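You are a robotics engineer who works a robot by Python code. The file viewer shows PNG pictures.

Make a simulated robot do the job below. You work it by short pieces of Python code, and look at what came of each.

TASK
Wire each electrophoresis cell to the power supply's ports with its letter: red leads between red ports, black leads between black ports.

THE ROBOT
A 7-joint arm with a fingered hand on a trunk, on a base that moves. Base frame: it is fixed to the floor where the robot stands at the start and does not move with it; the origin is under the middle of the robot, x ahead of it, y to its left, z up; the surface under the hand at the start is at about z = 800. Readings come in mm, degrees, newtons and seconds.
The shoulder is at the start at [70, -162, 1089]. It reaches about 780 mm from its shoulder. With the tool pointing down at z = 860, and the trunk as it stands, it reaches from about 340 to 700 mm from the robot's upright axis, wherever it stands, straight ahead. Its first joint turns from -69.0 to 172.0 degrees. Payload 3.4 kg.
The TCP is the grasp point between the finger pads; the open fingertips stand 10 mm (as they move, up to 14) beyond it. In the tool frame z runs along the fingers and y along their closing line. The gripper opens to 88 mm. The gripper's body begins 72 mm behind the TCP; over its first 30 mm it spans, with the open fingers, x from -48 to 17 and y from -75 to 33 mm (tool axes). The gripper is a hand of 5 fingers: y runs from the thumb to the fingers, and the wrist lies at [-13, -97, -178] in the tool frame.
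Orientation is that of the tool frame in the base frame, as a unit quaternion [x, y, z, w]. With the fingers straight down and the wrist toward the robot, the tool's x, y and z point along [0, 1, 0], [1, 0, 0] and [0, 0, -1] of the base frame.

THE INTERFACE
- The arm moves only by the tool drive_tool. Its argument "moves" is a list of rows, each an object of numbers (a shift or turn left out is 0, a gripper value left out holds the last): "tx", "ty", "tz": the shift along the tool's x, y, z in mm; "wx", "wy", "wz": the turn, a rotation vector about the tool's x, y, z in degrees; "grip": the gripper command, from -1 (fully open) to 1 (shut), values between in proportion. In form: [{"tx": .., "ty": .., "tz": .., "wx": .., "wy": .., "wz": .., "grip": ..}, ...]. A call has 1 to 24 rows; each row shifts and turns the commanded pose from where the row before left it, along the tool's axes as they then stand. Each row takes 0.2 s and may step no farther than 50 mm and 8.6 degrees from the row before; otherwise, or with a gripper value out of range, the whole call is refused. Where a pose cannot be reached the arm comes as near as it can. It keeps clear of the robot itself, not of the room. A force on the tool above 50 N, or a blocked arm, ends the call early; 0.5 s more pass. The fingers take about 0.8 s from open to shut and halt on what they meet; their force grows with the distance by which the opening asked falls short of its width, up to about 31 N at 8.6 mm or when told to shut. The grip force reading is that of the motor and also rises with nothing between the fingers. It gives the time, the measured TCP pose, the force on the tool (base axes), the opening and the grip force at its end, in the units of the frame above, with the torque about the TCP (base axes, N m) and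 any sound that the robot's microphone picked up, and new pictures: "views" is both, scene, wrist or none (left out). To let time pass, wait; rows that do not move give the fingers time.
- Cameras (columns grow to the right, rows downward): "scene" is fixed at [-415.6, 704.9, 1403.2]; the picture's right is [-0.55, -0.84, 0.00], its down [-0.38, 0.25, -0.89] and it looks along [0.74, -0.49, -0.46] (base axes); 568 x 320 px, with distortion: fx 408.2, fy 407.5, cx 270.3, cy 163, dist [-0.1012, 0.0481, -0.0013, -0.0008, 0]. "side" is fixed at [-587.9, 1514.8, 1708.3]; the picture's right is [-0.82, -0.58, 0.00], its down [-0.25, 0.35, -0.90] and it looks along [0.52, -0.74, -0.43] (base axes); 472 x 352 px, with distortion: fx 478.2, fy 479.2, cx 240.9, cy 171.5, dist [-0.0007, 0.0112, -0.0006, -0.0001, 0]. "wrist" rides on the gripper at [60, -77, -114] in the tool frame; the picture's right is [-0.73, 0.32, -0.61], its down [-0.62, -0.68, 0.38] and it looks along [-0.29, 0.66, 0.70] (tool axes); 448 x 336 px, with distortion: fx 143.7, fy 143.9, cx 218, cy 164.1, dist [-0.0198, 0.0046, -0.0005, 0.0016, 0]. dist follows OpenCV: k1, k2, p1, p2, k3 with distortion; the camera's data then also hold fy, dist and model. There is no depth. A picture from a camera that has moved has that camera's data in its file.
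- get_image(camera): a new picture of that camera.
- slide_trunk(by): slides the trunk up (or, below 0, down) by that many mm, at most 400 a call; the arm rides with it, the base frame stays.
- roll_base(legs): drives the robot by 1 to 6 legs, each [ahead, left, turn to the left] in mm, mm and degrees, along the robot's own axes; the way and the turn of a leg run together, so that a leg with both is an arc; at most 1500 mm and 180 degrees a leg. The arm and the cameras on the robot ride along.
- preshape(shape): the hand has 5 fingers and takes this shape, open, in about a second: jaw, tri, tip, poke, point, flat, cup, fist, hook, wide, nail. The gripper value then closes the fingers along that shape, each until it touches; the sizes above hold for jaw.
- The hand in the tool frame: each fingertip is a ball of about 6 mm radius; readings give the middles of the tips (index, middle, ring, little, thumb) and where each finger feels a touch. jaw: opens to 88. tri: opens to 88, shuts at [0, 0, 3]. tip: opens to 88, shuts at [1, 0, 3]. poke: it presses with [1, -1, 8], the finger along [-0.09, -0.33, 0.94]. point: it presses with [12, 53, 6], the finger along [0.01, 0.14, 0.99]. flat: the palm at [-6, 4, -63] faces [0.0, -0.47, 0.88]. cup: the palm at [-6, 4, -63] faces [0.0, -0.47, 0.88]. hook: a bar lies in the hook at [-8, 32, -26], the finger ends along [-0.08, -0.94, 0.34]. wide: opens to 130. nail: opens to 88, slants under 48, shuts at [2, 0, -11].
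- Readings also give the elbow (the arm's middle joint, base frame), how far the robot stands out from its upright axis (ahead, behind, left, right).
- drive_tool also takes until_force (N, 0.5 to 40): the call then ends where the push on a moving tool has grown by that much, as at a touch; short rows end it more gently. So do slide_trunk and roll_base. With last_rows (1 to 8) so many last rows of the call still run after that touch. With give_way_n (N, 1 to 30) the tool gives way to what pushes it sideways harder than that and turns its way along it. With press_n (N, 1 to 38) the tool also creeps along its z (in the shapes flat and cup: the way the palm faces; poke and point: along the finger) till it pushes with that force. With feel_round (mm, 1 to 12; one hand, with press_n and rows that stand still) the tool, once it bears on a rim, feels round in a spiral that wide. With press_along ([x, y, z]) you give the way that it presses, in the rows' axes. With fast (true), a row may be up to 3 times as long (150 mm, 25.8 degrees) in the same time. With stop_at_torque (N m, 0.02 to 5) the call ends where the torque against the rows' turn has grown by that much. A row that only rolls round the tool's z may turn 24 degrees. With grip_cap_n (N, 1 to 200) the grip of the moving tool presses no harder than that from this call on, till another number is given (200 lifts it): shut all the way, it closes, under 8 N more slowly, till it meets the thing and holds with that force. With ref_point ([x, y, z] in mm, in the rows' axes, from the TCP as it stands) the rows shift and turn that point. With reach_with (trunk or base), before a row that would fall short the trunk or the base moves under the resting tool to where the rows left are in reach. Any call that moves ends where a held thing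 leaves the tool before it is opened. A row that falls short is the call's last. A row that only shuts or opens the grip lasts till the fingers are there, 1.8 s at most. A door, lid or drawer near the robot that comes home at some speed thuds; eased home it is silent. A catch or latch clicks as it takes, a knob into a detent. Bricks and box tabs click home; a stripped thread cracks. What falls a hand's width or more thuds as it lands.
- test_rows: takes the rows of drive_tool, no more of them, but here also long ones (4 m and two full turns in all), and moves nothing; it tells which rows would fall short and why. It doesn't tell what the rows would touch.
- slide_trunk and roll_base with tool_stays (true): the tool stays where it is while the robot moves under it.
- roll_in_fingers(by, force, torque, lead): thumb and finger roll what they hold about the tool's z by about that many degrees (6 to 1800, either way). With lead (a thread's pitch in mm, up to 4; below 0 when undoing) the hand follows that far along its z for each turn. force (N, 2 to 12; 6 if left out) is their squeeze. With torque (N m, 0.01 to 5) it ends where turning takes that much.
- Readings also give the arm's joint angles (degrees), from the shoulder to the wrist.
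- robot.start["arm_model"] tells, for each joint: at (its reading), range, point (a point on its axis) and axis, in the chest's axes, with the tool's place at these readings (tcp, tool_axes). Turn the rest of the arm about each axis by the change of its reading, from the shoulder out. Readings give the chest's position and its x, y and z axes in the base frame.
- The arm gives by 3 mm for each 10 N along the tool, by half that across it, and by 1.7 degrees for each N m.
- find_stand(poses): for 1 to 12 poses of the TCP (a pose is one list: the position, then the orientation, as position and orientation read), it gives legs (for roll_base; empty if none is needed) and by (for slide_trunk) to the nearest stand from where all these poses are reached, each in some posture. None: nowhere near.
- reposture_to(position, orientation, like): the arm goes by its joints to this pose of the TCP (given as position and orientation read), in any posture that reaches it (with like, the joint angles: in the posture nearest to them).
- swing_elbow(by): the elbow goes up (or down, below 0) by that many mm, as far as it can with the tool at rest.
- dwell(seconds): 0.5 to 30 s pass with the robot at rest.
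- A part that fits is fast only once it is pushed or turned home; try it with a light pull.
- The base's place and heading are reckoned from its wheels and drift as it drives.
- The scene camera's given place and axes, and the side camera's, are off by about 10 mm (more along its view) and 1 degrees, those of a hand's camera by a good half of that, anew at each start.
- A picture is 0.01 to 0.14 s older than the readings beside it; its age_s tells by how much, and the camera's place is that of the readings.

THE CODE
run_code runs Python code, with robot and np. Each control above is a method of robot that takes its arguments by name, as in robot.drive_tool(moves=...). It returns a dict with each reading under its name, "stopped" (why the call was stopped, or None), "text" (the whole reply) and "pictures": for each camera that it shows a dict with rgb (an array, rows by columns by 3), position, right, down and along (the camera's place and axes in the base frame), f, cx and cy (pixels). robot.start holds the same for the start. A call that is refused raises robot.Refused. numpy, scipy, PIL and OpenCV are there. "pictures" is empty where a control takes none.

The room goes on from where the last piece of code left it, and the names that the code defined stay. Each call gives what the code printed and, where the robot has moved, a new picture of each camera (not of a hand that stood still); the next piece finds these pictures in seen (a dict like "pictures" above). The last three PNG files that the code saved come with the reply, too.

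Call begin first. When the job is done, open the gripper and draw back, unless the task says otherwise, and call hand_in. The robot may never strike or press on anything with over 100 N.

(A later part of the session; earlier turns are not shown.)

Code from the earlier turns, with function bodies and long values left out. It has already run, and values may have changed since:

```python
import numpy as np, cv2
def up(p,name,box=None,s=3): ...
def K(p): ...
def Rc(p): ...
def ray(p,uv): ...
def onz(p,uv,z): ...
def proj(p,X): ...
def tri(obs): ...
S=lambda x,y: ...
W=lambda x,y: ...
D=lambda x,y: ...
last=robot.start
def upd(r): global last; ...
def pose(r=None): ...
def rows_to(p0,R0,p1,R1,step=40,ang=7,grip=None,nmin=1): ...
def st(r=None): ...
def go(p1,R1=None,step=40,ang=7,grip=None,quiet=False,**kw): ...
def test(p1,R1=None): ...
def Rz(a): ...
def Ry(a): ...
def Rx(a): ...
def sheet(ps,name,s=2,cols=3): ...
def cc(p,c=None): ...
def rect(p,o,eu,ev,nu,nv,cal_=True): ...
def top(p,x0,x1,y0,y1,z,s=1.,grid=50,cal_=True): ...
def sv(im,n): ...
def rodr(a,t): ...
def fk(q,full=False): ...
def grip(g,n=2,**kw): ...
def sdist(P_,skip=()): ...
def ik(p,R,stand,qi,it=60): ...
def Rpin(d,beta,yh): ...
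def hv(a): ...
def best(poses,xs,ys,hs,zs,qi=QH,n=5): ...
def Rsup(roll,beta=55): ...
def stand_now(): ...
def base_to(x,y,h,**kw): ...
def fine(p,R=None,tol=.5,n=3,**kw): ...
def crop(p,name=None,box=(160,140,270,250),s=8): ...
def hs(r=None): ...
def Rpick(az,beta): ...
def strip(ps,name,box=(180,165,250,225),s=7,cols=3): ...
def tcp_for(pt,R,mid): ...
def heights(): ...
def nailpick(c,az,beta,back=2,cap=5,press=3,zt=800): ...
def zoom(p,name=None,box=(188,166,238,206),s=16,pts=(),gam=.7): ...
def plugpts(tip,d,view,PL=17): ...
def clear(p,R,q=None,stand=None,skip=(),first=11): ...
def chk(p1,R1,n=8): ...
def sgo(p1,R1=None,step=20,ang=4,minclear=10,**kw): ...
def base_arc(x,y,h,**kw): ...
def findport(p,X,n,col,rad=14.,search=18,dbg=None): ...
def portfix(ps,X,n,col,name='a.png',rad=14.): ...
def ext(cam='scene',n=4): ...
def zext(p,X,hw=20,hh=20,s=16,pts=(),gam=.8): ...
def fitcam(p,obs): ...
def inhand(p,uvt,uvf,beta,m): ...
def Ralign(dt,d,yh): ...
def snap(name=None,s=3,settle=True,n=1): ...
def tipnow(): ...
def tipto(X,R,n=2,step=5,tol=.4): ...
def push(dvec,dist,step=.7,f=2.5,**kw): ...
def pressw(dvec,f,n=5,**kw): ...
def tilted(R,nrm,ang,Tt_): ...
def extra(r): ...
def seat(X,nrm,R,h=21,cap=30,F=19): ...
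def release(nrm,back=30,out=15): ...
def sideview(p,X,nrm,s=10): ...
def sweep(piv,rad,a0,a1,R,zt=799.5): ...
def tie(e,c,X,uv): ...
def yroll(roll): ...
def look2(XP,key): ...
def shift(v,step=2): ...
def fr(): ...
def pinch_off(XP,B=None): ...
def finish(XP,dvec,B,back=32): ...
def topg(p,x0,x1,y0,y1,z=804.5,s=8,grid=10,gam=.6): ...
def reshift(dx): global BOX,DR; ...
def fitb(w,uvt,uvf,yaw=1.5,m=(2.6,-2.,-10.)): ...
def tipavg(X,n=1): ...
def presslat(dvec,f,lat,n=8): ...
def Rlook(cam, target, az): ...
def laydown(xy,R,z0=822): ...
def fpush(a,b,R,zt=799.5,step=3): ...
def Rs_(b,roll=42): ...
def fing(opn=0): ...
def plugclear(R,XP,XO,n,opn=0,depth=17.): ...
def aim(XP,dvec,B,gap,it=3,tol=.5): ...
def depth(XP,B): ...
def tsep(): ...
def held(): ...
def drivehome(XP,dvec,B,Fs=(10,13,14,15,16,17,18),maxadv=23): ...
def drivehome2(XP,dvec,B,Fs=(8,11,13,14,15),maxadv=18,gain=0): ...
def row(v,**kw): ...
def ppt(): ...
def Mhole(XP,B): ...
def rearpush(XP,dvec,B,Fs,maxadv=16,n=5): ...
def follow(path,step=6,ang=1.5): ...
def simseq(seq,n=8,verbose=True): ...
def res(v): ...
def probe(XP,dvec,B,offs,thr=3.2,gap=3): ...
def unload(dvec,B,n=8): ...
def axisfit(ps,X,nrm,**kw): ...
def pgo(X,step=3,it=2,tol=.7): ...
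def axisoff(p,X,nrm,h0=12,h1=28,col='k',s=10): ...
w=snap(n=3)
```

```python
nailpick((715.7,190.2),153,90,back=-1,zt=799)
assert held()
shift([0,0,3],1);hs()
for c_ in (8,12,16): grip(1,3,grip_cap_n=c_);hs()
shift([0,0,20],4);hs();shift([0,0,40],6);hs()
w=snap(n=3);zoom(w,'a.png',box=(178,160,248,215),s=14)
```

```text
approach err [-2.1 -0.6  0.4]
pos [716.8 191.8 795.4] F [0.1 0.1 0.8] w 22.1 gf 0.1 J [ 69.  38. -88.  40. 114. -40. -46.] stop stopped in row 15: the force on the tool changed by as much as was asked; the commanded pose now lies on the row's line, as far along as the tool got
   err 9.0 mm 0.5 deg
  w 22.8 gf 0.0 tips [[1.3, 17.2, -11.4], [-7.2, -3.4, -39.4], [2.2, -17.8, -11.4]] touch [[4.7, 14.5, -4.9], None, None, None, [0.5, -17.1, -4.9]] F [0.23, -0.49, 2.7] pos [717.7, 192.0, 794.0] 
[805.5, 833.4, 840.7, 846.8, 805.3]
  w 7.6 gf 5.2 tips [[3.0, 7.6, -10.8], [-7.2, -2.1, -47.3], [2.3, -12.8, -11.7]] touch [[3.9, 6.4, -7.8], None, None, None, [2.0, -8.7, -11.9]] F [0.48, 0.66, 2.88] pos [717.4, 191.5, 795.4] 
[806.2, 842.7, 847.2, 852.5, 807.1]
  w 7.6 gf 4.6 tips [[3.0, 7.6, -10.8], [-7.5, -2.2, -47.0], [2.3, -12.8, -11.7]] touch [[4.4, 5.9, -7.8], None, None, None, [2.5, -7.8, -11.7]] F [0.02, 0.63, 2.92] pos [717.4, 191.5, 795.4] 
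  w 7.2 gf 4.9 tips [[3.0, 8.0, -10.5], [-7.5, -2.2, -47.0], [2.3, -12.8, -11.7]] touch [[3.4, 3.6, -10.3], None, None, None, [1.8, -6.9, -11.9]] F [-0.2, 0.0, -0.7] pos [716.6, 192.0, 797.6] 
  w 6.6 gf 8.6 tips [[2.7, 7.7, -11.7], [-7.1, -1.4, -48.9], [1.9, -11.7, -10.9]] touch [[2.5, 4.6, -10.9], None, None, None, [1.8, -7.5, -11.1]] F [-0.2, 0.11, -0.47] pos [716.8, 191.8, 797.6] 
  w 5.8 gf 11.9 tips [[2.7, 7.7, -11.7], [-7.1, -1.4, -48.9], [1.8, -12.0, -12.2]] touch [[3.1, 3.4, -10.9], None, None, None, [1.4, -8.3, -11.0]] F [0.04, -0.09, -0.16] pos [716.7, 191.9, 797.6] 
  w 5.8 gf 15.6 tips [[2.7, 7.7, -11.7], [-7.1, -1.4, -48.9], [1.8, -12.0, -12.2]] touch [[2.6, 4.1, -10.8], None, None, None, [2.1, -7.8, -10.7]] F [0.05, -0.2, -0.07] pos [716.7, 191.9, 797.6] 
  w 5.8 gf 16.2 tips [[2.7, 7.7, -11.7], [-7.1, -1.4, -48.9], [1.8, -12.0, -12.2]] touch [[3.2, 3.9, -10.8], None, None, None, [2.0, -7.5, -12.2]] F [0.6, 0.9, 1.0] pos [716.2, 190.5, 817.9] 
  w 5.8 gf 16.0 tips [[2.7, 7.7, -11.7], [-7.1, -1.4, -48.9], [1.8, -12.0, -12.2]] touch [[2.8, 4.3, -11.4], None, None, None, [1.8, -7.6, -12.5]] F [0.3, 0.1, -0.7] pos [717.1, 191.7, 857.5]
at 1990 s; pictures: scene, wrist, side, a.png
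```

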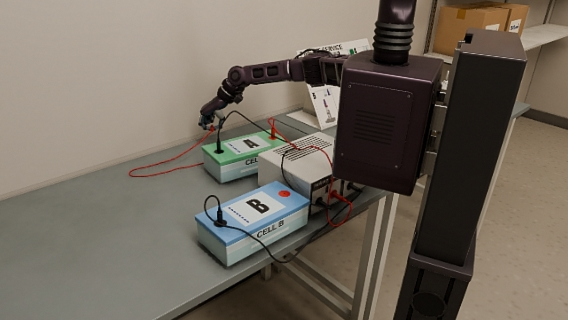

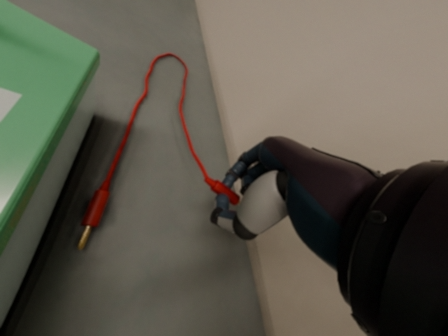

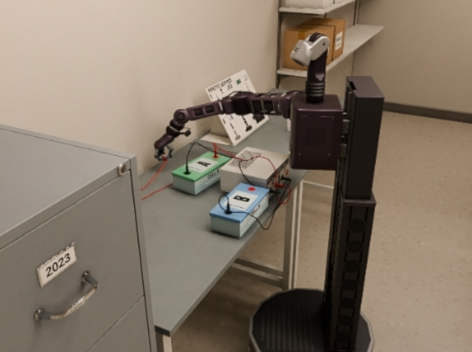

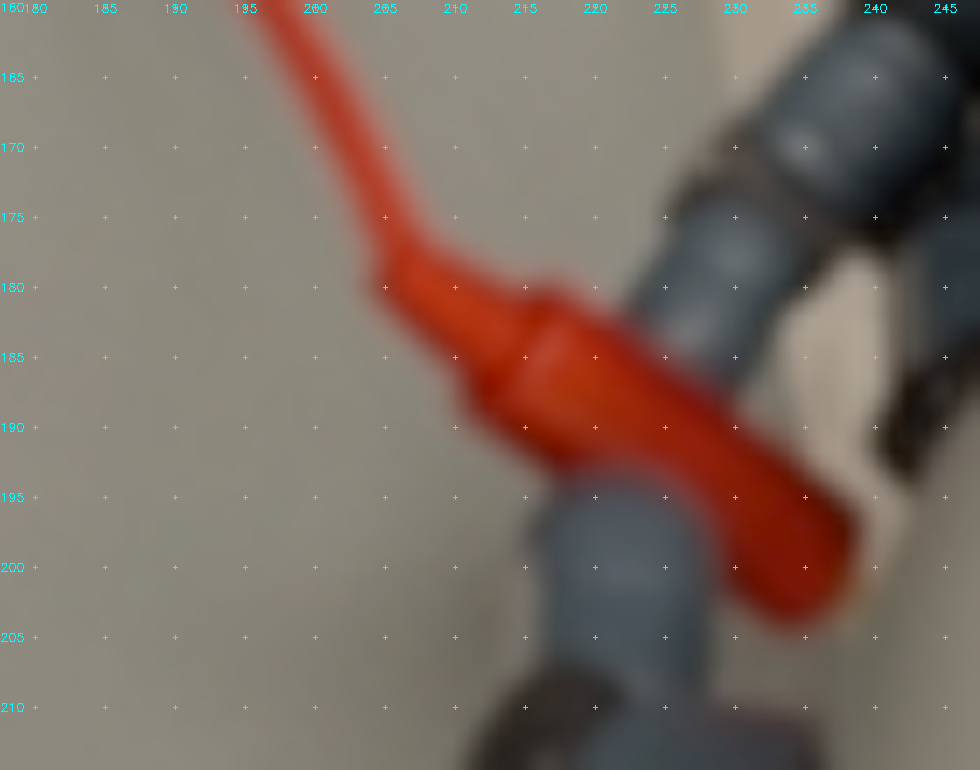

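```python
upd(robot.slide_trunk(by=160,until_force=3));hs();assert held() and not last['stopped']
sgo((665,290,1030),Rpick(135,90),step=8,ang=2,until_force=3);assert held()
upd(robot.slide_trunk(by=1448-stand_now()[3],until_force=3));hs();assert held() and not last['stopped']
base_arc(-20,290,24,until_force=3);hs();assert held()
w=snap();sv(top(w,450,820,100,600,802,2),'a.png')
```

```text
w 5.8 gf 16.2 tips [[2.7, 7.7, -11.7], [-7.1, -1.4, -48.9], [1.8, -12.0, -12.2]] touch [[2.9, 3.9, -10.7], None, None, None, [1.9, -7.9, -11.7]] F [0.5, 0.5, 0.0] pos [717.8, 191.7, 1015.4] 
at [ 665.3  290.2 1032.2] J [  87.   37. -107.   72.   74.  -38.   32.] clear ((67.7, 'wall', 14), 40, np.float64(0.0)) w 5.4 gf 15.8
  w 5.5 gf 16.1 tips [[2.7, 7.7, -11.7], [-7.1, -1.4, -48.9], [1.8, -12.0, -12.2]] touch [[2.9, 4.3, -10.2], None, None, None, [3.0, -8.0, -10.9]] F [-0.6, -0.2, 0.2] pos [666.8, 290.0, 1164.1] 
base [-20.3, 289.7, 23.7] None tcp [643.9, 388.6, 1164.7] w 5.2
  w 5.2 gf 16.4 tips [[2.7, 7.7, -11.7], [-7.1, -1.4, -48.9], [1.8, -12.0, -12.2]] touch [[3.5, 3.9, -11.9], None, None, None, [1.7, -7.7, -12.0]] F [-0.6, -0.7, 0.5] pos [643.9, 388.6, 1164.7]
at 2020 s; pictures: scene, wrist, side, a.png
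```

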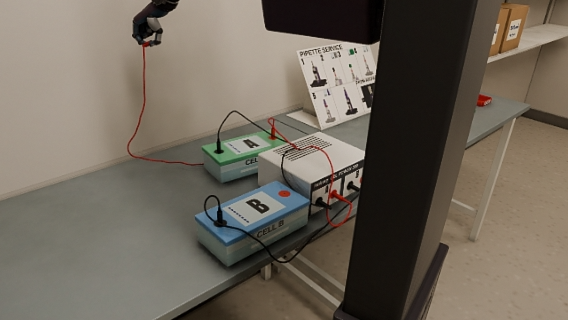

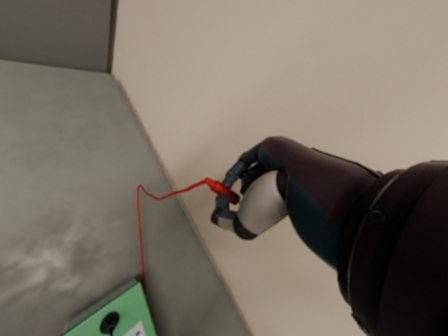

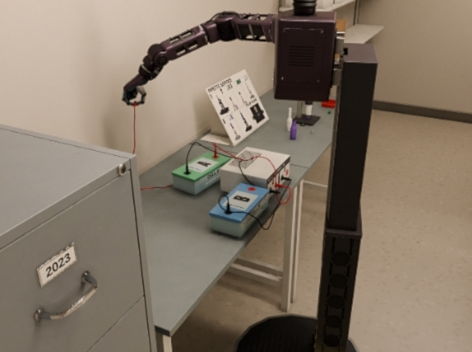

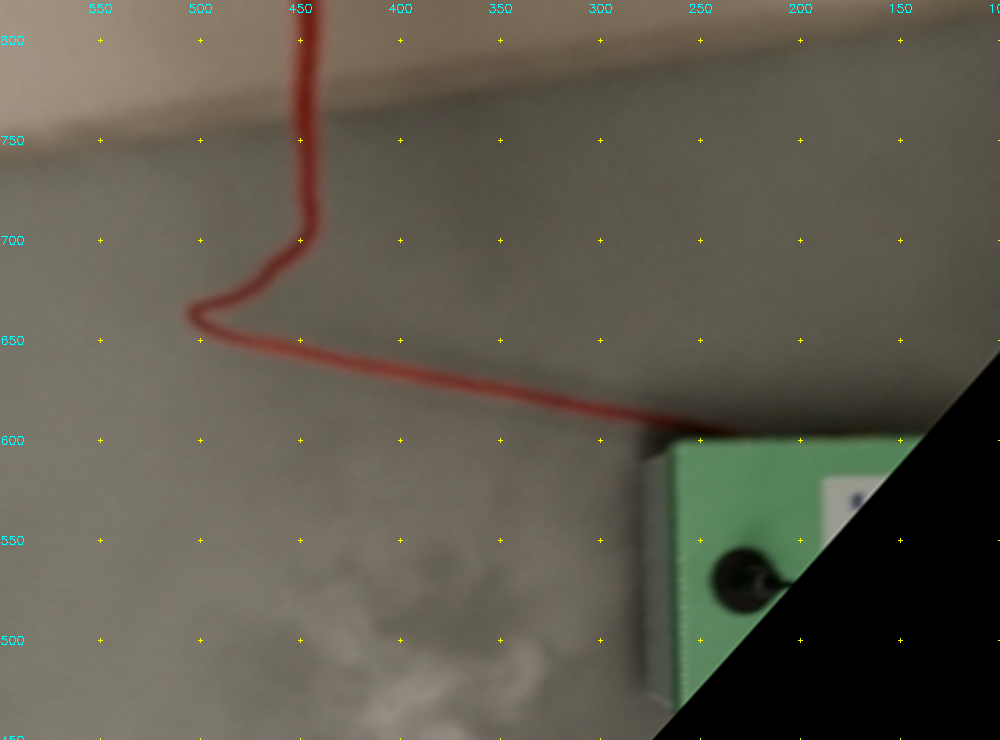

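```python
base_arc(-35,470,22,until_force=3);hs();assert held()
sgo((635,590,1300),Rpick(115,90),step=6,ang=2,until_force=2.5);assert held()
w=snap();sv(top(w,450,820,100,700,802,1.6),'a.png')
e=ext(n=2)
```

```text
base [-34.8, 472.9, 22.2] None tcp [629.4, 547.2, 1164.6] w 5.2
  w 5.2 gf 16.1 tips [[2.7, 7.7, -11.7], [-7.1, -1.4, -48.9], [1.8, -12.0, -12.2]] touch [[3.3, 3.5, -10.4], None, None, None, [1.9, -7.6, -12.2]] F [0.2, 0.3, -0.9] pos [629.4, 547.2, 1164.6] 
at [ 636.4  589.8 1298.5] J [ 101.   31. -104.   71.   76.  -56.   45.] clear ((102.3, 'wall', 14), 26, np.float64(0.0)) w 5.9 gf 16.0
at 2031 s; pictures: scene, wrist, side, a.png
```

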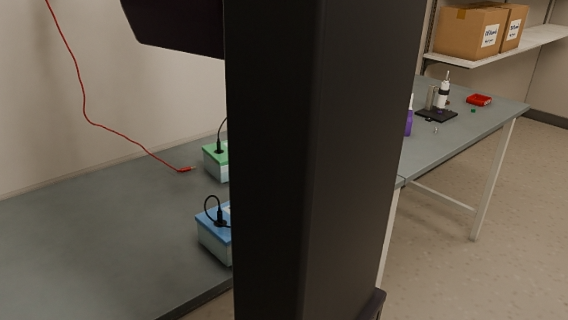

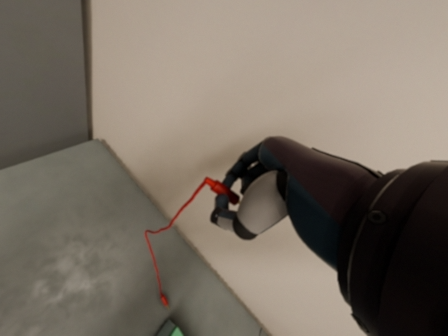

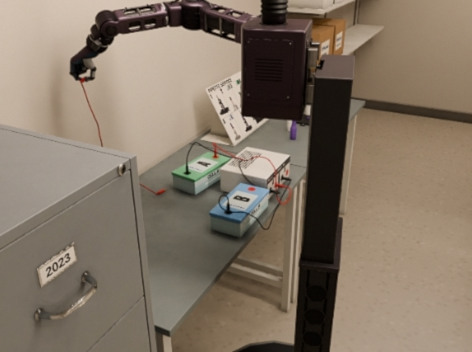

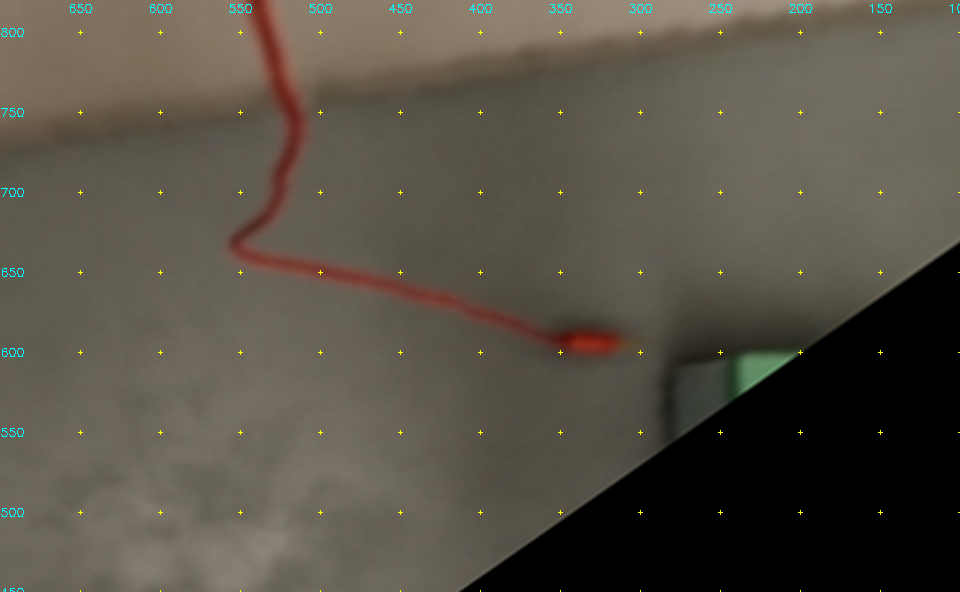

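```python
sgo((560,580,1475),Rpick(100,90),step=5,ang=2,until_force=2.5);assert held()
base_arc(-74,570,21.8,until_force=4);hs();assert held()
follow([(425,720,1470,90)],5)
upd(robot.dwell(seconds=2))
w=snap();up(w,'a.png',None,2)
follow([(430,718,1430,90),(495,708,1375,82),(600,675,1250,70)],5)
w=snap();sv(top(w,250,780,350,900,802,1.6),'b.png')
```

```text
at [ 557.6  578.6 1474.6] J [ 132.   28. -117.   82.   94.  -72.   62.] clear ((111.4, 'wall', 14), 9, np.float64(0.0)) w 5.3 gf 15.7
base [-76.7, 566.5, 21.4] None tcp [519.3, 674.8, 1473.5] w 5.3
  w 5.3 gf 16.0 tips [[2.7, 7.7, -11.7], [-7.1, -1.4, -48.9], [1.6, -10.9, -12.3]] touch [[3.2, 3.7, -11.3], None, None, None, [2.3, -7.7, -10.7]] F [-0.2, -0.8, -0.5] pos [519.3, 674.8, 1473.5] 
  w 5.0 gf 15.7 tips [[4.6, 6.7, -10.0], [-7.1, -1.4, -48.9], [1.6, -10.9, -12.3]] touch [[4.0, 4.0, -11.2], None, None, None, [3.1, -8.5, -11.1]] F [0.3, 0.8, -0.2] pos [424.2, 717.9, 1471.3] 
[ 143.   16. -125.   95.  103.  -73.   88.]
  w 5.2 gf 16.0 tips [[3.7, 6.3, -11.3], [-7.1, -1.4, -48.9], [2.3, -11.2, -11.9]] touch [[4.1, 4.5, -10.9], None, None, None, [3.5, -7.8, -10.8]] F [0.2, 0.2, -0.2] pos [428.8, 716.3, 1429.5] 
[ 141.   16. -128.   99.   99.  -68.   93.]
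pos [ 498.3  709.9 1374.3] F [-0.3 -0.4  0.3] w 5.3 gf 16.5 J [ 130.   14. -132.   88.   93.  -67.   95.] stop None
   err 3.9 mm 0.1 deg
  w 5.3 gf 16.5 tips [[2.8, 7.2, -10.5], [-7.1, -1.4, -48.9], [2.4, -12.0, -12.0]] touch [[3.4, 3.5, -10.7], None, None, None, [2.2, -8.4, -10.7]] F [-0.3, -0.4, 0.3] pos [498.3, 709.9, 1374.3] 
[ 130.   14. -132.   88.   93.  -67.   95.]
  w 5.3 gf 15.8 tips [[2.8, 7.2, -10.5], [-7.1, -1.4, -48.9], [2.4, -12.0, -12.0]] touch [[2.9, 3.7, -12.2], None, None, None, [2.4, -7.5, -11.4]] F [0.5, -0.2, 0.4] pos [600.0, 673.6, 1249.1] 
[ 105.   15. -128.   63.   80.  -66.   95.]
at 2065 s; pictures: scene, wrist, side, a.png, b.png
```

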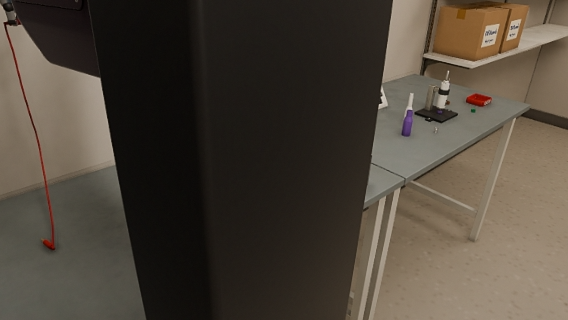

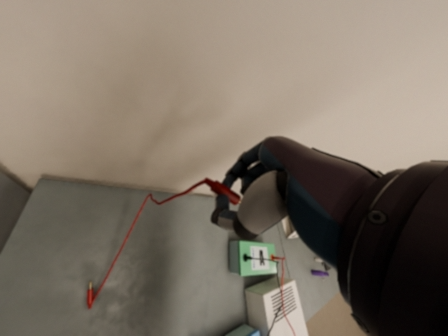

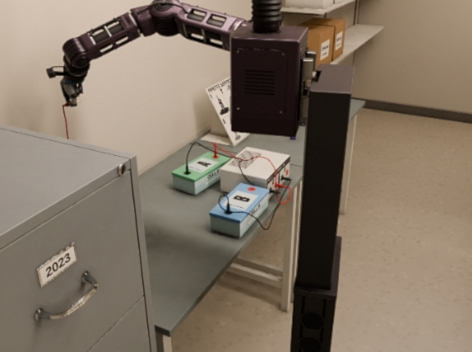

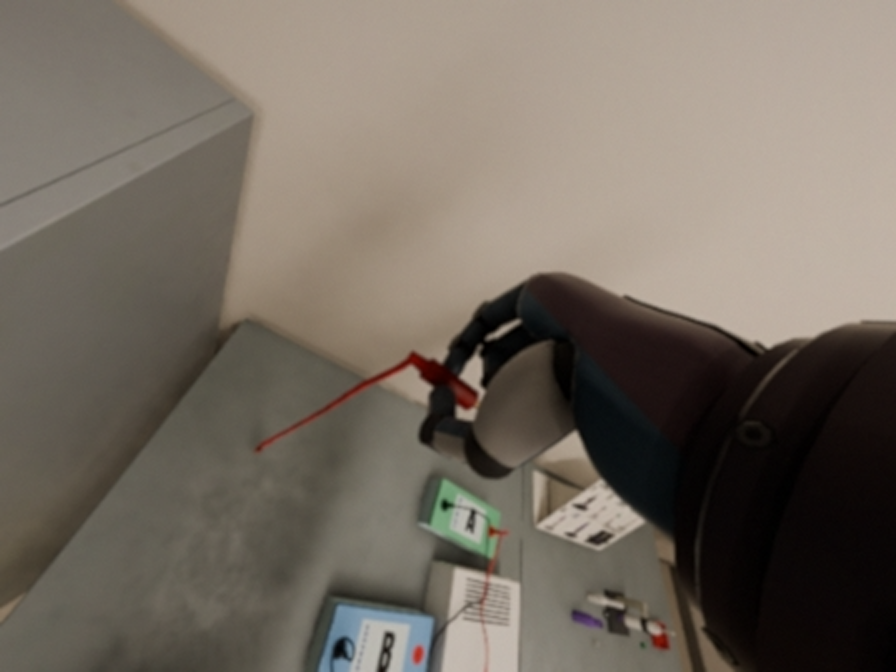

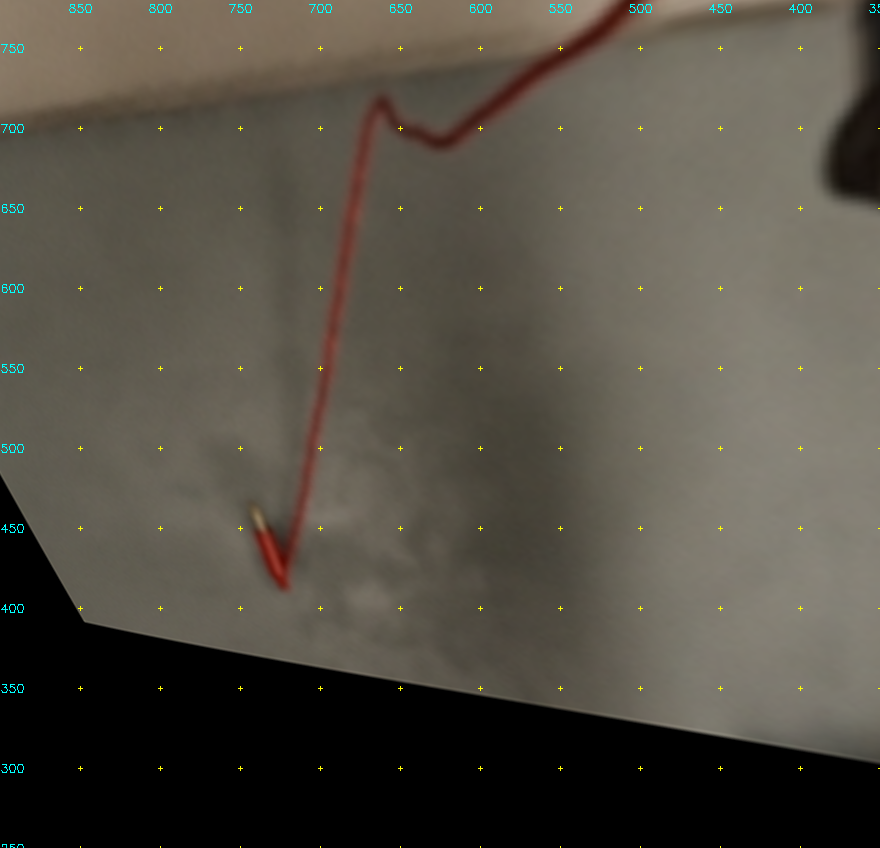

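```python
follow([(570,560,1290,60),(560,470,1300,50)],5)
w=snap();sv(top(w,250,780,350,900,802,1.6),'b.png')
```

```text
w 5.7 gf 15.9 tips [[2.8, 7.2, -10.5], [-7.1, -1.4, -48.9], [1.2, -12.4, -12.2]] touch [[2.5, 4.0, -11.7], None, None, None, [1.9, -8.3, -12.4]] F [0.0, 0.5, -0.5] pos [569.6, 560.5, 1290.3] 
[ 118.   33. -132.   87.   78.  -73.  105.]
  w 5.7 gf 16.0 tips [[2.8, 7.2, -10.5], [-7.1, -1.4, -48.9], [2.2, -12.5, -12.4]] touch [[3.1, 4.1, -10.2], None, None, None, [2.1, -7.4, -11.9]] F [-0.4, 0.4, -0.5] pos [558.9, 469.0, 1299.2] 
[ 124.   44. -136.   94.   76.  -78.  109.]
at 2076 s; pictures: scene, wrist, side, b.png
```

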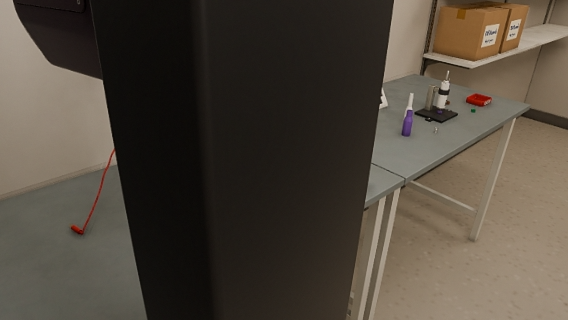

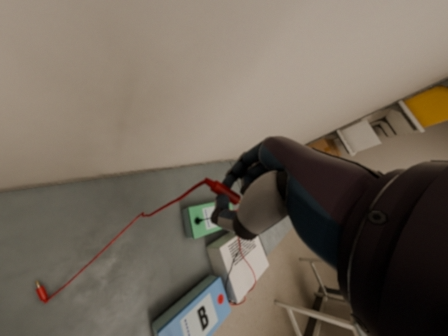

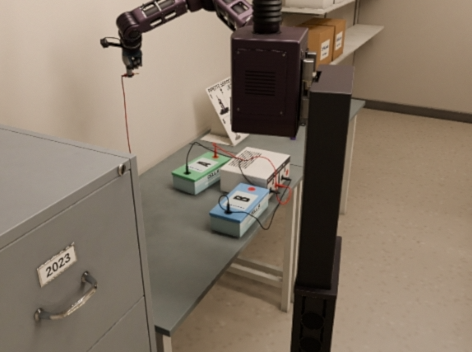

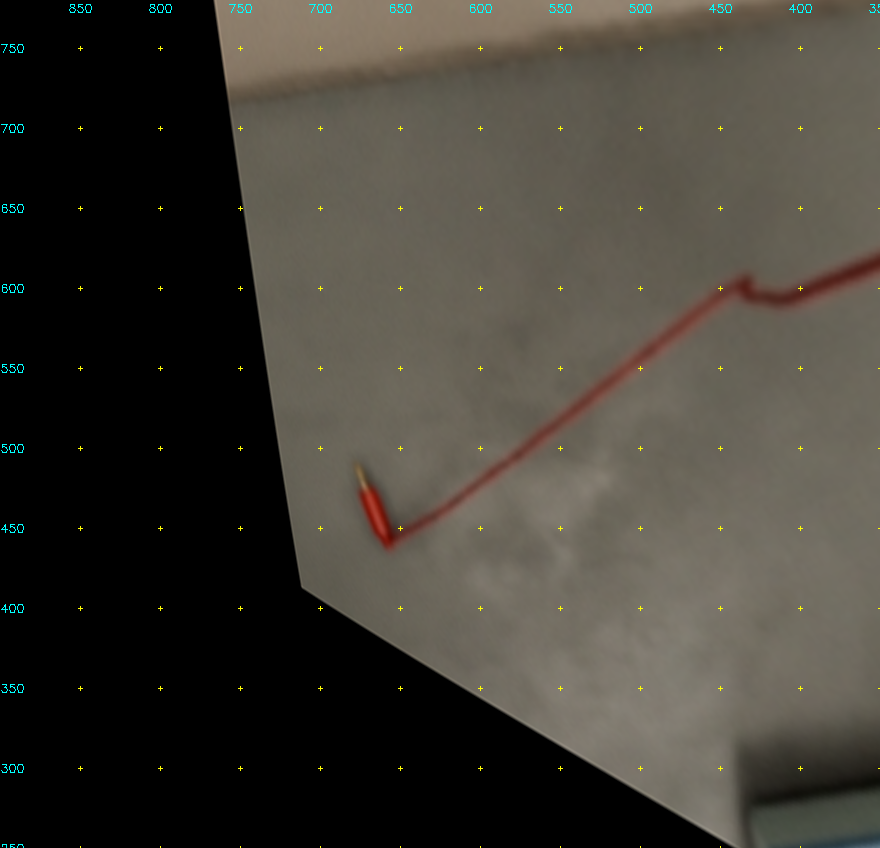

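```python
follow([(480,620,1400,75),(450,660,1472,88),(410,745,1472,90)],6)
upd(robot.dwell(seconds=3))
follow([(425,738,1442,90),(530,685,1405,85)],4)
w=snap();sv(top(w,250,780,450,900,802,1.6),'a.png');up(w,'b.png',None,2)
```

```text
pos [ 481.2  621.4 1402.4] F [ 0.1 -0.5  0.3] w 5.7 gf 16.3 J [ 137.   29. -131.  102.   90.  -75.  100.] stop None
   err 3.0 mm 0.5 deg
  w 5.7 gf 16.3 tips [[2.8, 7.2, -10.5], [-7.1, -1.4, -48.9], [2.2, -12.5, -12.4]] touch [[3.2, 4.8, -11.3], None, None, None, [1.5, -7.8, -11.0]] F [0.1, -0.5, 0.3] pos [481.2, 621.4, 1402.4] 
[ 137.   29. -131.  102.   90.  -75.  100.]
  w 5.7 gf 16.1 tips [[2.8, 7.2, -10.5], [-7.1, -1.4, -48.9], [2.2, -12.5, -12.4]] touch [[3.3, 4.1, -11.0], None, None, None, [2.5, -7.3, -11.5]] F [-1.0, 0.1, -0.3] pos [449.7, 658.2, 1471.6] 
[ 145.   26. -127.   99.   99.  -74.   85.]
  w 5.7 gf 15.8 tips [[2.8, 7.2, -10.5], [-7.1, -1.4, -48.9], [2.2, -12.5, -12.4]] touch [[3.9, 4.1, -11.0], None, None, None, [1.5, -8.4, -11.8]] F [-0.2, 0.7, -0.5] pos [409.9, 745.1, 1472.1] 
[ 144.   11. -124.   92.  106.  -73.   89.]
  w 5.7 gf 16.1 tips [[2.8, 7.2, -10.5], [-7.1, -1.4, -48.9], [2.2, -12.5, -12.4]] touch [[3.2, 3.8, -10.8], None, None, None, [1.9, -7.9, -12.4]] F [0.2, -0.1, 0.3] pos [425.5, 738.5, 1439.9] 
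[ 142.   12. -127.   94.  102.  -68.   92.]
  w 5.8 gf 16.2 tips [[2.8, 7.2, -10.5], [-7.1, -1.4, -48.9], [2.2, -12.5, -12.4]] touch [[2.2, 4.4, -11.2], None, None, None, [2.3, -8.0, -11.2]] F [0.4, 0.7, -0.5] pos [531.0, 685.7, 1406.2] 
[ 130.   19. -130.   82.   95.  -67.   82.]
at 2108 s; pictures: scene, wrist, side, a.png, b.png
```

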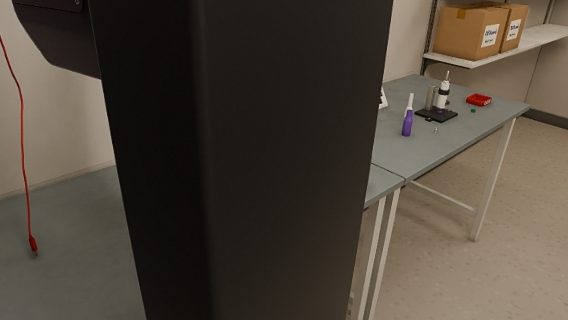

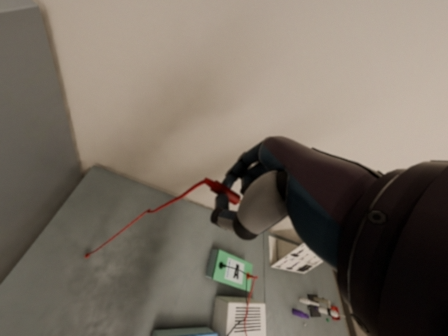

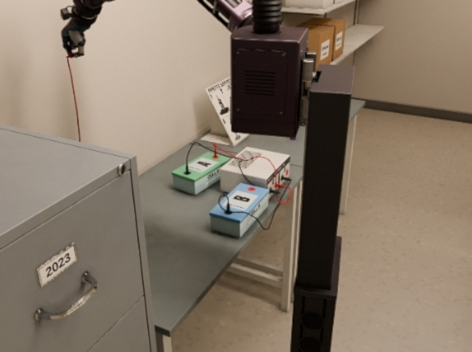

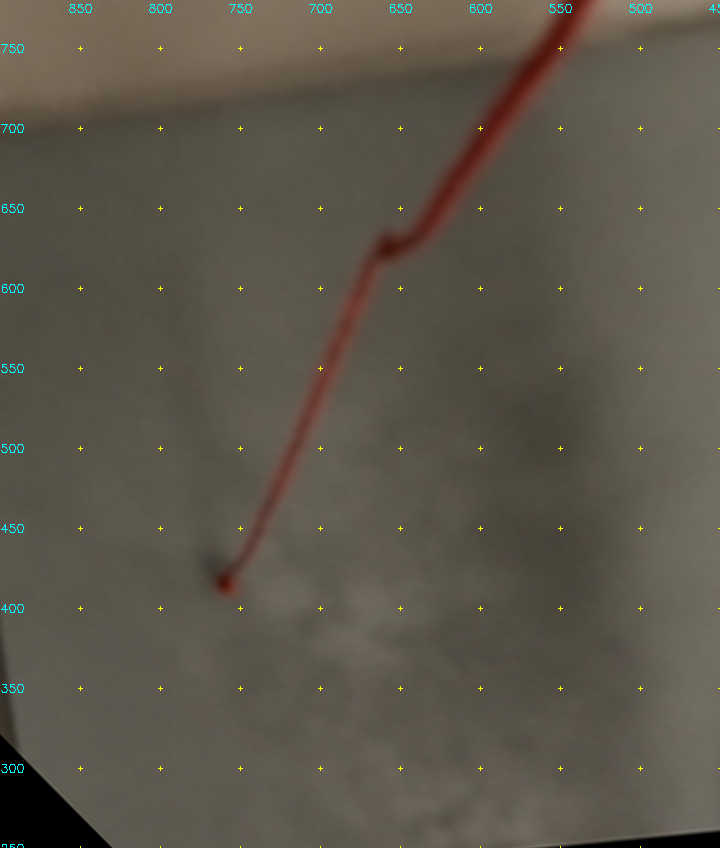

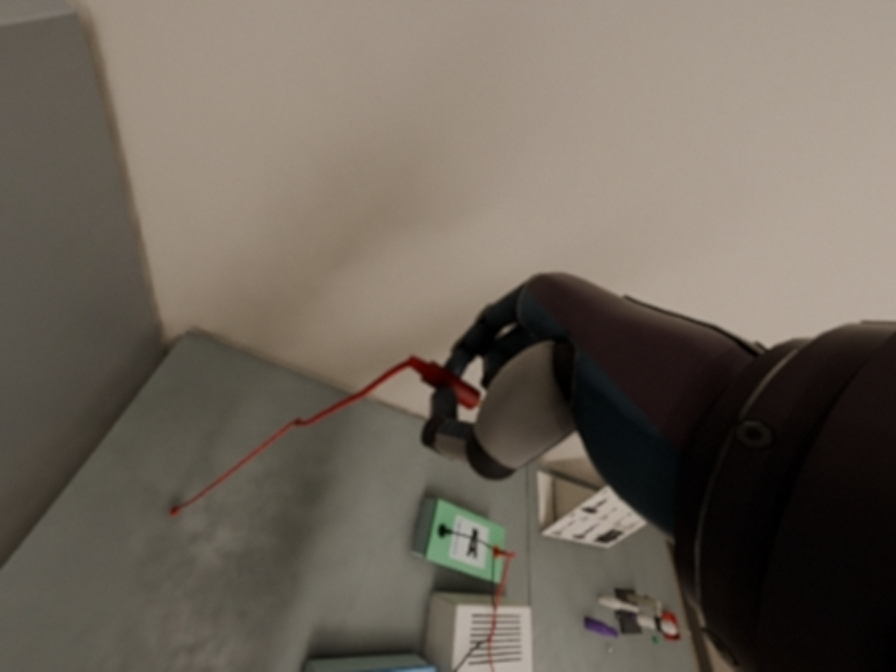

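```python
follow([(590,630,1378,80),(615,590,1320,70)],4)
w=snap();sv(top(w,250,780,450,900,802,1.6),'a.png')
```

```text
w 5.8 gf 15.6 tips [[2.8, 7.2, -10.5], [-7.1, -1.4, -48.9], [2.2, -12.5, -12.4]] touch [[4.0, 3.4, -11.0], None, None, None, [1.5, -7.9, -12.1]] F [-0.5, -0.3, -0.2] pos [590.6, 629.4, 1377.4] 
[ 124.   25. -131.   74.   90.  -66.   78.]
  w 5.6 gf 15.8 tips [[2.8, 7.2, -10.5], [-7.1, -1.4, -48.9], [2.9, -12.3, -12.5]] touch [[3.5, 4.2, -11.4], None, None, None, [3.4, -8.1, -11.0]] F [0.5, -0.1, 0.5] pos [616.1, 590.7, 1322.1] 
[ 116.   27. -131.   70.   84.  -66.   85.]
at 2118 s; pictures: scene, wrist, side, a.png
```

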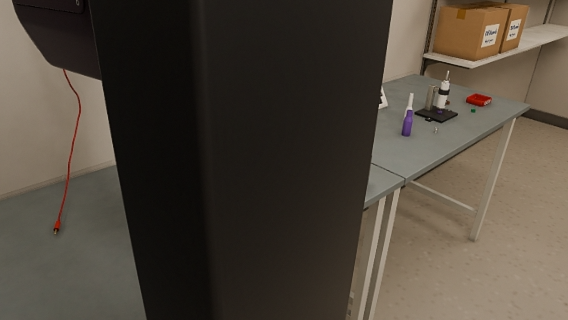

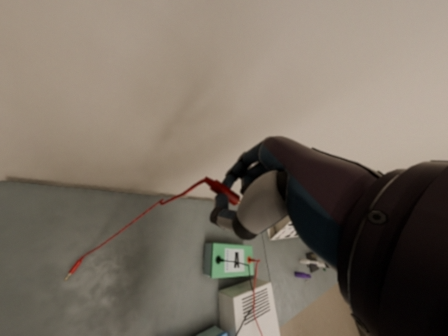

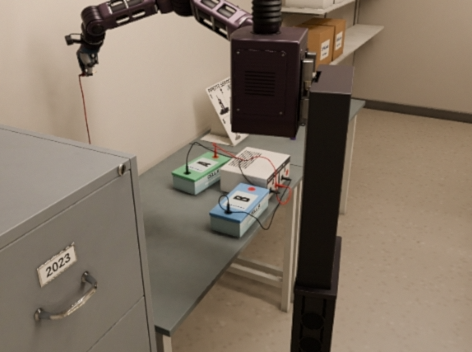

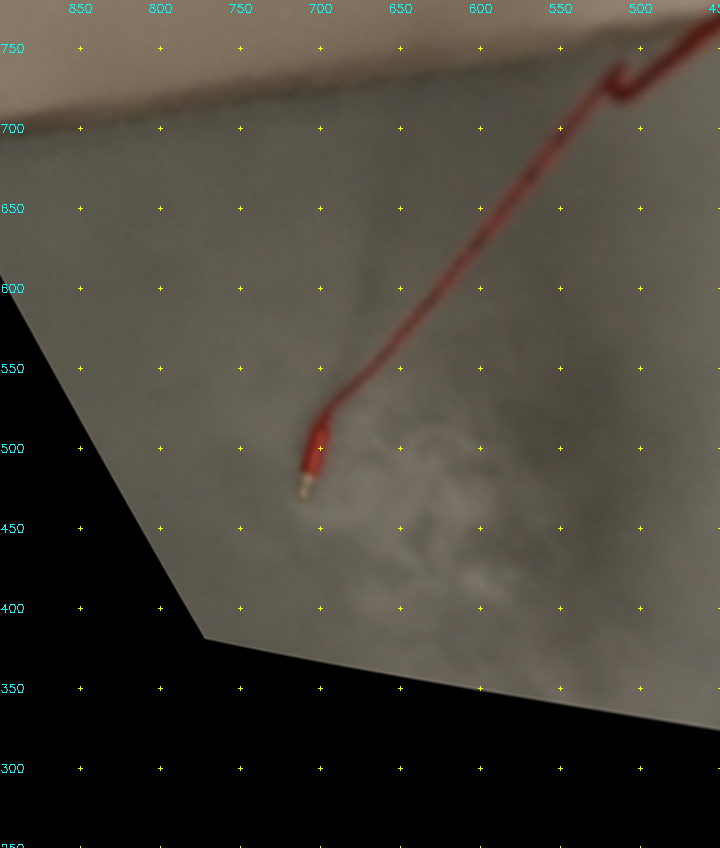

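```python
follow([(635,510,1200,52),(600,460,1070,30)],6)
upd(robot.slide_trunk(by=-80,until_force=5));hs()
base_arc(-165,590,21.8,until_force=5);hs()
upd(robot.slide_trunk(by=-110,until_force=5));hs();print(stand_now(),last['elbow'])
assert held()
follow([(450,480,868,22)],6)
base_arc(-198,650,25,tool_stays=True);hs();assert held()
upd(robot.slide_trunk(by=1230-stand_now()[3],tool_stays=True));print(stand_now(),last['elbow'])
w=snap();sv(top(w,250,780,350,900,802,1.6),'a.png')
print(test([445,480,800],Rpick(0,90))[:60],chk(np.array([445,480,800.]),Rpick(0,90)))
```

```text
w 5.5 gf 16.0 tips [[2.8, 7.2, -10.5], [-7.1, -1.4, -48.9], [2.3, -12.0, -12.7]] touch [[2.8, 3.7, -10.2], None, None, None, [2.4, -8.0, -11.3]] F [-0.1, -0.1, -1.0] pos [634.7, 511.0, 1201.1] 
[ 100.   32. -128.   63.   73.  -66.  101.]
  w 5.5 gf 15.1 tips [[2.8, 7.2, -10.5], [-7.1, -1.4, -48.9], [2.3, -12.0, -12.7]] touch [[3.3, 4.2, -10.2], None, None, None, [1.7, -7.3, -11.3]] F [0.0, -1.0, -0.4] pos [599.7, 459.2, 1070.2] 
[  81.   31. -124.   53.   69.  -68.  120.]
  w 5.5 gf 16.0 tips [[2.8, 7.2, -10.5], [-7.1, -1.4, -48.9], [2.3, -12.0, -12.7]] touch [[3.2, 4.1, -11.7], None, None, None, [2.4, -8.4, -11.1]] F [1.0, 0.2, -0.1] pos [598.7, 457.7, 991.2] 
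base [-161.2, 587.5, 22.1] None tcp [513.5, 484.3, 990.5] w 5.5
  w 5.5 gf 15.8 tips [[2.8, 7.2, -10.5], [-7.1, -1.4, -48.9], [2.3, -12.0, -12.7]] touch [[3.2, 4.1, -11.5], None, None, None, [2.2, -7.5, -10.4]] F [0.8, -0.2, 0.7] pos [513.5, 484.3, 990.5] 
  w 5.5 gf 16.2 tips [[2.8, 7.2, -10.5], [-7.1, -1.4, -48.9], [2.3, -12.0, -12.7]] touch [[3.6, 3.8, -11.4], None, None, None, [2.7, -8.3, -11.1]] F [-0.2, 0.1, -0.1] pos [511.2, 484.1, 880.2] 
(-161.1, 587.5, 22.1, 1262.4) [265.3, 443.2, 1204.6]
  w 5.5 gf 15.9 tips [[2.8, 7.2, -10.5], [-7.1, -1.4, -48.9], [2.3, -12.0, -12.7]] touch [[2.4, 3.6, -10.8], None, None, None, [1.4, -8.2, -11.2]] F [-0.7, 0.2, -0.5] pos [452.0, 480.7, 869.2] 
[  83.   36. -126.   71.   68.  -75.  139.]
base [-196.7, 653.0, 24.9] None tcp [452.1, 479.7, 869.2] w 5.5
  w 5.5 gf 15.8 tips [[2.8, 7.2, -10.5], [-7.1, -1.4, -48.9], [2.3, -12.0, -12.7]] touch [[2.6, 5.0, -11.1], None, None, None, [2.3, -7.8, -11.3]] F [0.0, 0.8, 0.5] pos [452.1, 479.7, 869.2] 
(-196.6, 652.9, 24.8, 1231.4) [227.4, 446.3, 1204.5]
every row is in reach
fingertips at the last pose, as now be ((70.5, 'table', 14), 8, np.float64(0.0))
at 2152 s; pictures: scene, wrist, side, a.png
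```

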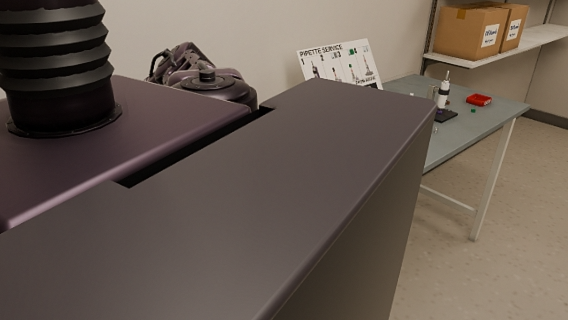

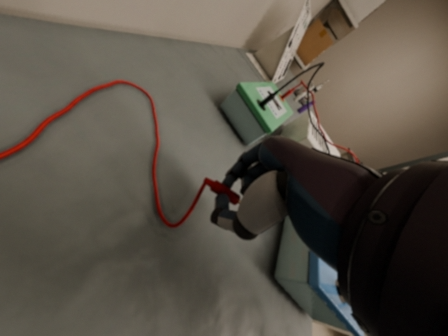

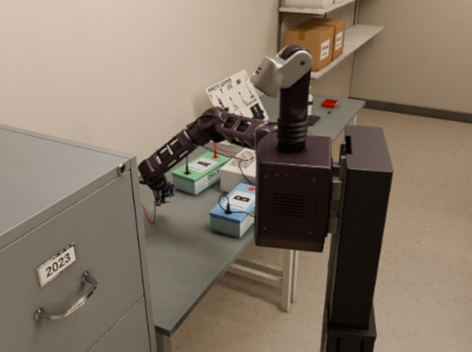

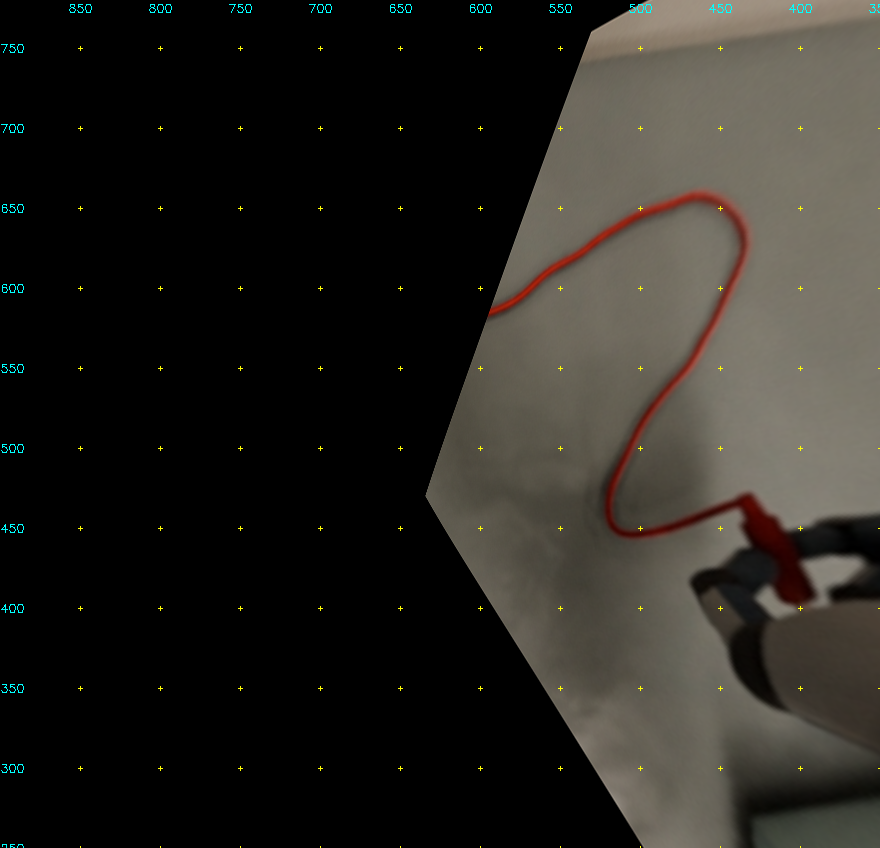

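```python
base_arc(-250,660,25,until_force=5);hs()
follow([(398,492,835,0)],5,1.5)
laydown((396,492),Rpick(0,90))
sgo([420,520,960],Rpick(30,90),step=15)
w2=snap();sv(top(w2,250,780,350,850,802,1.6),'b.png')
```

```text
base [-252.3, 656.2, 25.2] None tcp [400.7, 487.4, 868.5] w 5.5
  w 5.5 gf 16.0 tips [[2.8, 7.2, -10.5], [-7.1, -1.4, -48.9], [2.3, -12.0, -12.7]] touch [[3.3, 3.8, -10.5], None, None, None, [2.4, -8.0, -11.4]] F [-0.2, 0.0, -0.1] pos [400.7, 487.4, 868.5] 
  w 5.5 gf 16.0 tips [[2.8, 7.2, -10.5], [-7.1, -1.4, -48.9], [2.3, -12.0, -12.7]] touch [[3.5, 4.5, -12.1], None, None, None, [2.6, -8.2, -11.3]] F [-0.2, 0.3, -0.1] pos [398.0, 493.1, 835.7] 
[  77.   36. -122.   44.   81.  -78.  133.]
at [393.5 488.2 812. ] J [  73.   34. -122.   41.   80.  -75.  133.] clear ((82.0, 'table', 14), 5, np.float64(0.0)) w 5.5 gf 15.7
  w 6.0 gf 15.8 tips [[2.8, 7.2, -10.5], [-7.1, -1.4, -48.9], [2.3, -12.0, -12.7]] touch [[3.3, 4.1, -10.5], None, None, None, [2.0, -7.6, -11.9]] F [0.7, 0.1, 0.0] pos [393.7, 490.6, 795.8] 
[806.3, 844.7, 851.1, 854.4, 808.5]
at [422.2 519.5 961.1] J [  96.   48. -122.   73.   67.  -80.  118.] clear ((114.4, 'cellB', 14), 4, np.float64(0.0)) w 21.8 gf 0.1
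at 2169 s; pictures: scene, wrist, side, b.png
```

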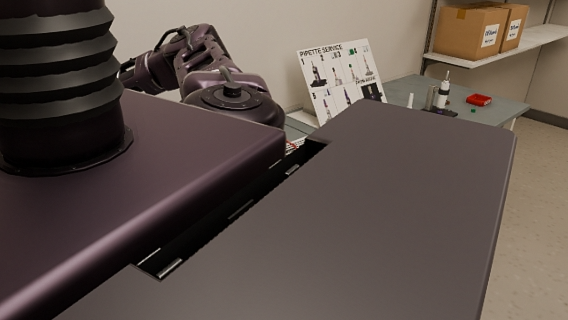

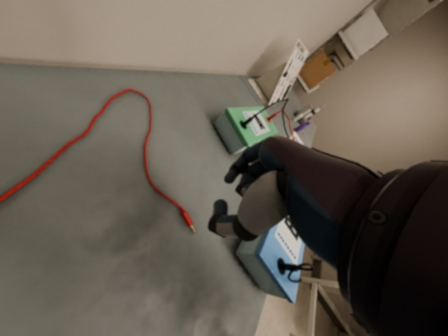

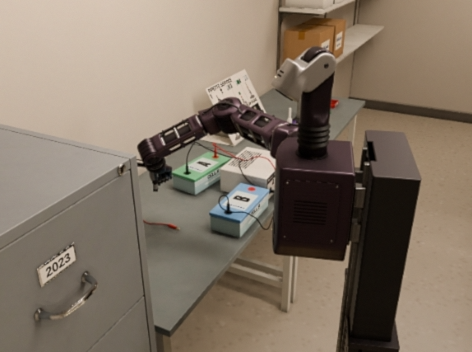

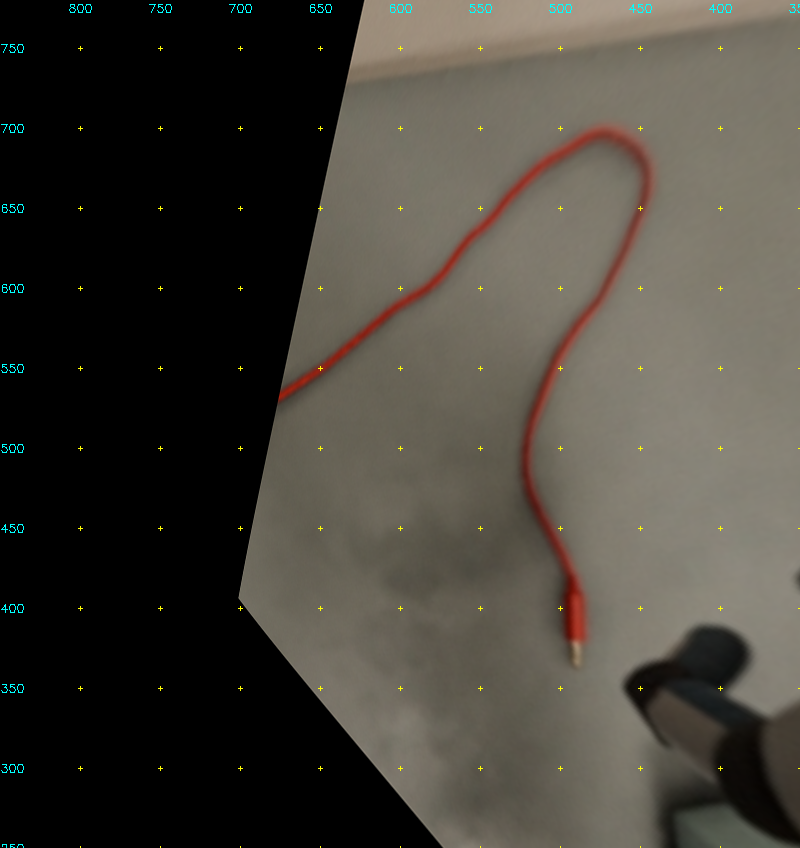

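```python
sgo([410,560,1000],Rpick(100,85),step=20,ang=5)
base_arc(-170,500,30,tool_stays=True)
sgo([410,540,980],Rpick(150,80),step=20,ang=5)
base_arc(-140,390,33,tool_stays=True)
sgo([400,510,930],Rpick(181,78),step=20,ang=5)
upd(robot.slide_trunk(by=1185-stand_now()[3],tool_stays=True));print(stand_now(),last['elbow'])
sgo([400,496,852],Rpick(181,78),step=15);print(last['elbow'])
w=snap(n=3);sv(topg(w,340,460,430,560,z=805.5),'a.png')
```

```text
at [ 408.2  560.8 1001.7] J [ 104.   67. -121.   92.   68.  -42.   55.] clear ((209.7, 'cellB', 14), 7, np.float64(0.0)) w 21.8 gf 0.1
base [-167.8, 503.7, 29.8] None tcp [408.0, 560.7, 1001.8] w 21.8
at [411.8 540.9 979.1] J [  96.   65. -115.   93.  109.  -34.  -10.] clear ((223.5, 'cellB', 17), 26, np.float64(0.0)) w 21.8 gf 0.0
base [-139.8, 389.1, 32.9] None tcp [411.7, 538.5, 979.3] w 21.8
at [400.8 510.  929.7] J [  79.   52. -100.   79.  124.  -48.  -46.] clear ((181.5, 'cellB', 17), 32, np.float64(0.0)) w 21.8 gf 0.0
(-139.8, 389.2, 32.9, 1186.4) [306.5, 204.2, 1166.8]
at [397.4 496.5 851.6] J [ 75.  52. -99.  77. 124. -46. -50.] clear ((111.5, 'cellB', 17), 30, np.float64(0.0)) w 21.8 gf 0.0
[299.0, 208.1, 1124.5]
at 2188 s; pictures: scene, wrist, side, a.png
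```

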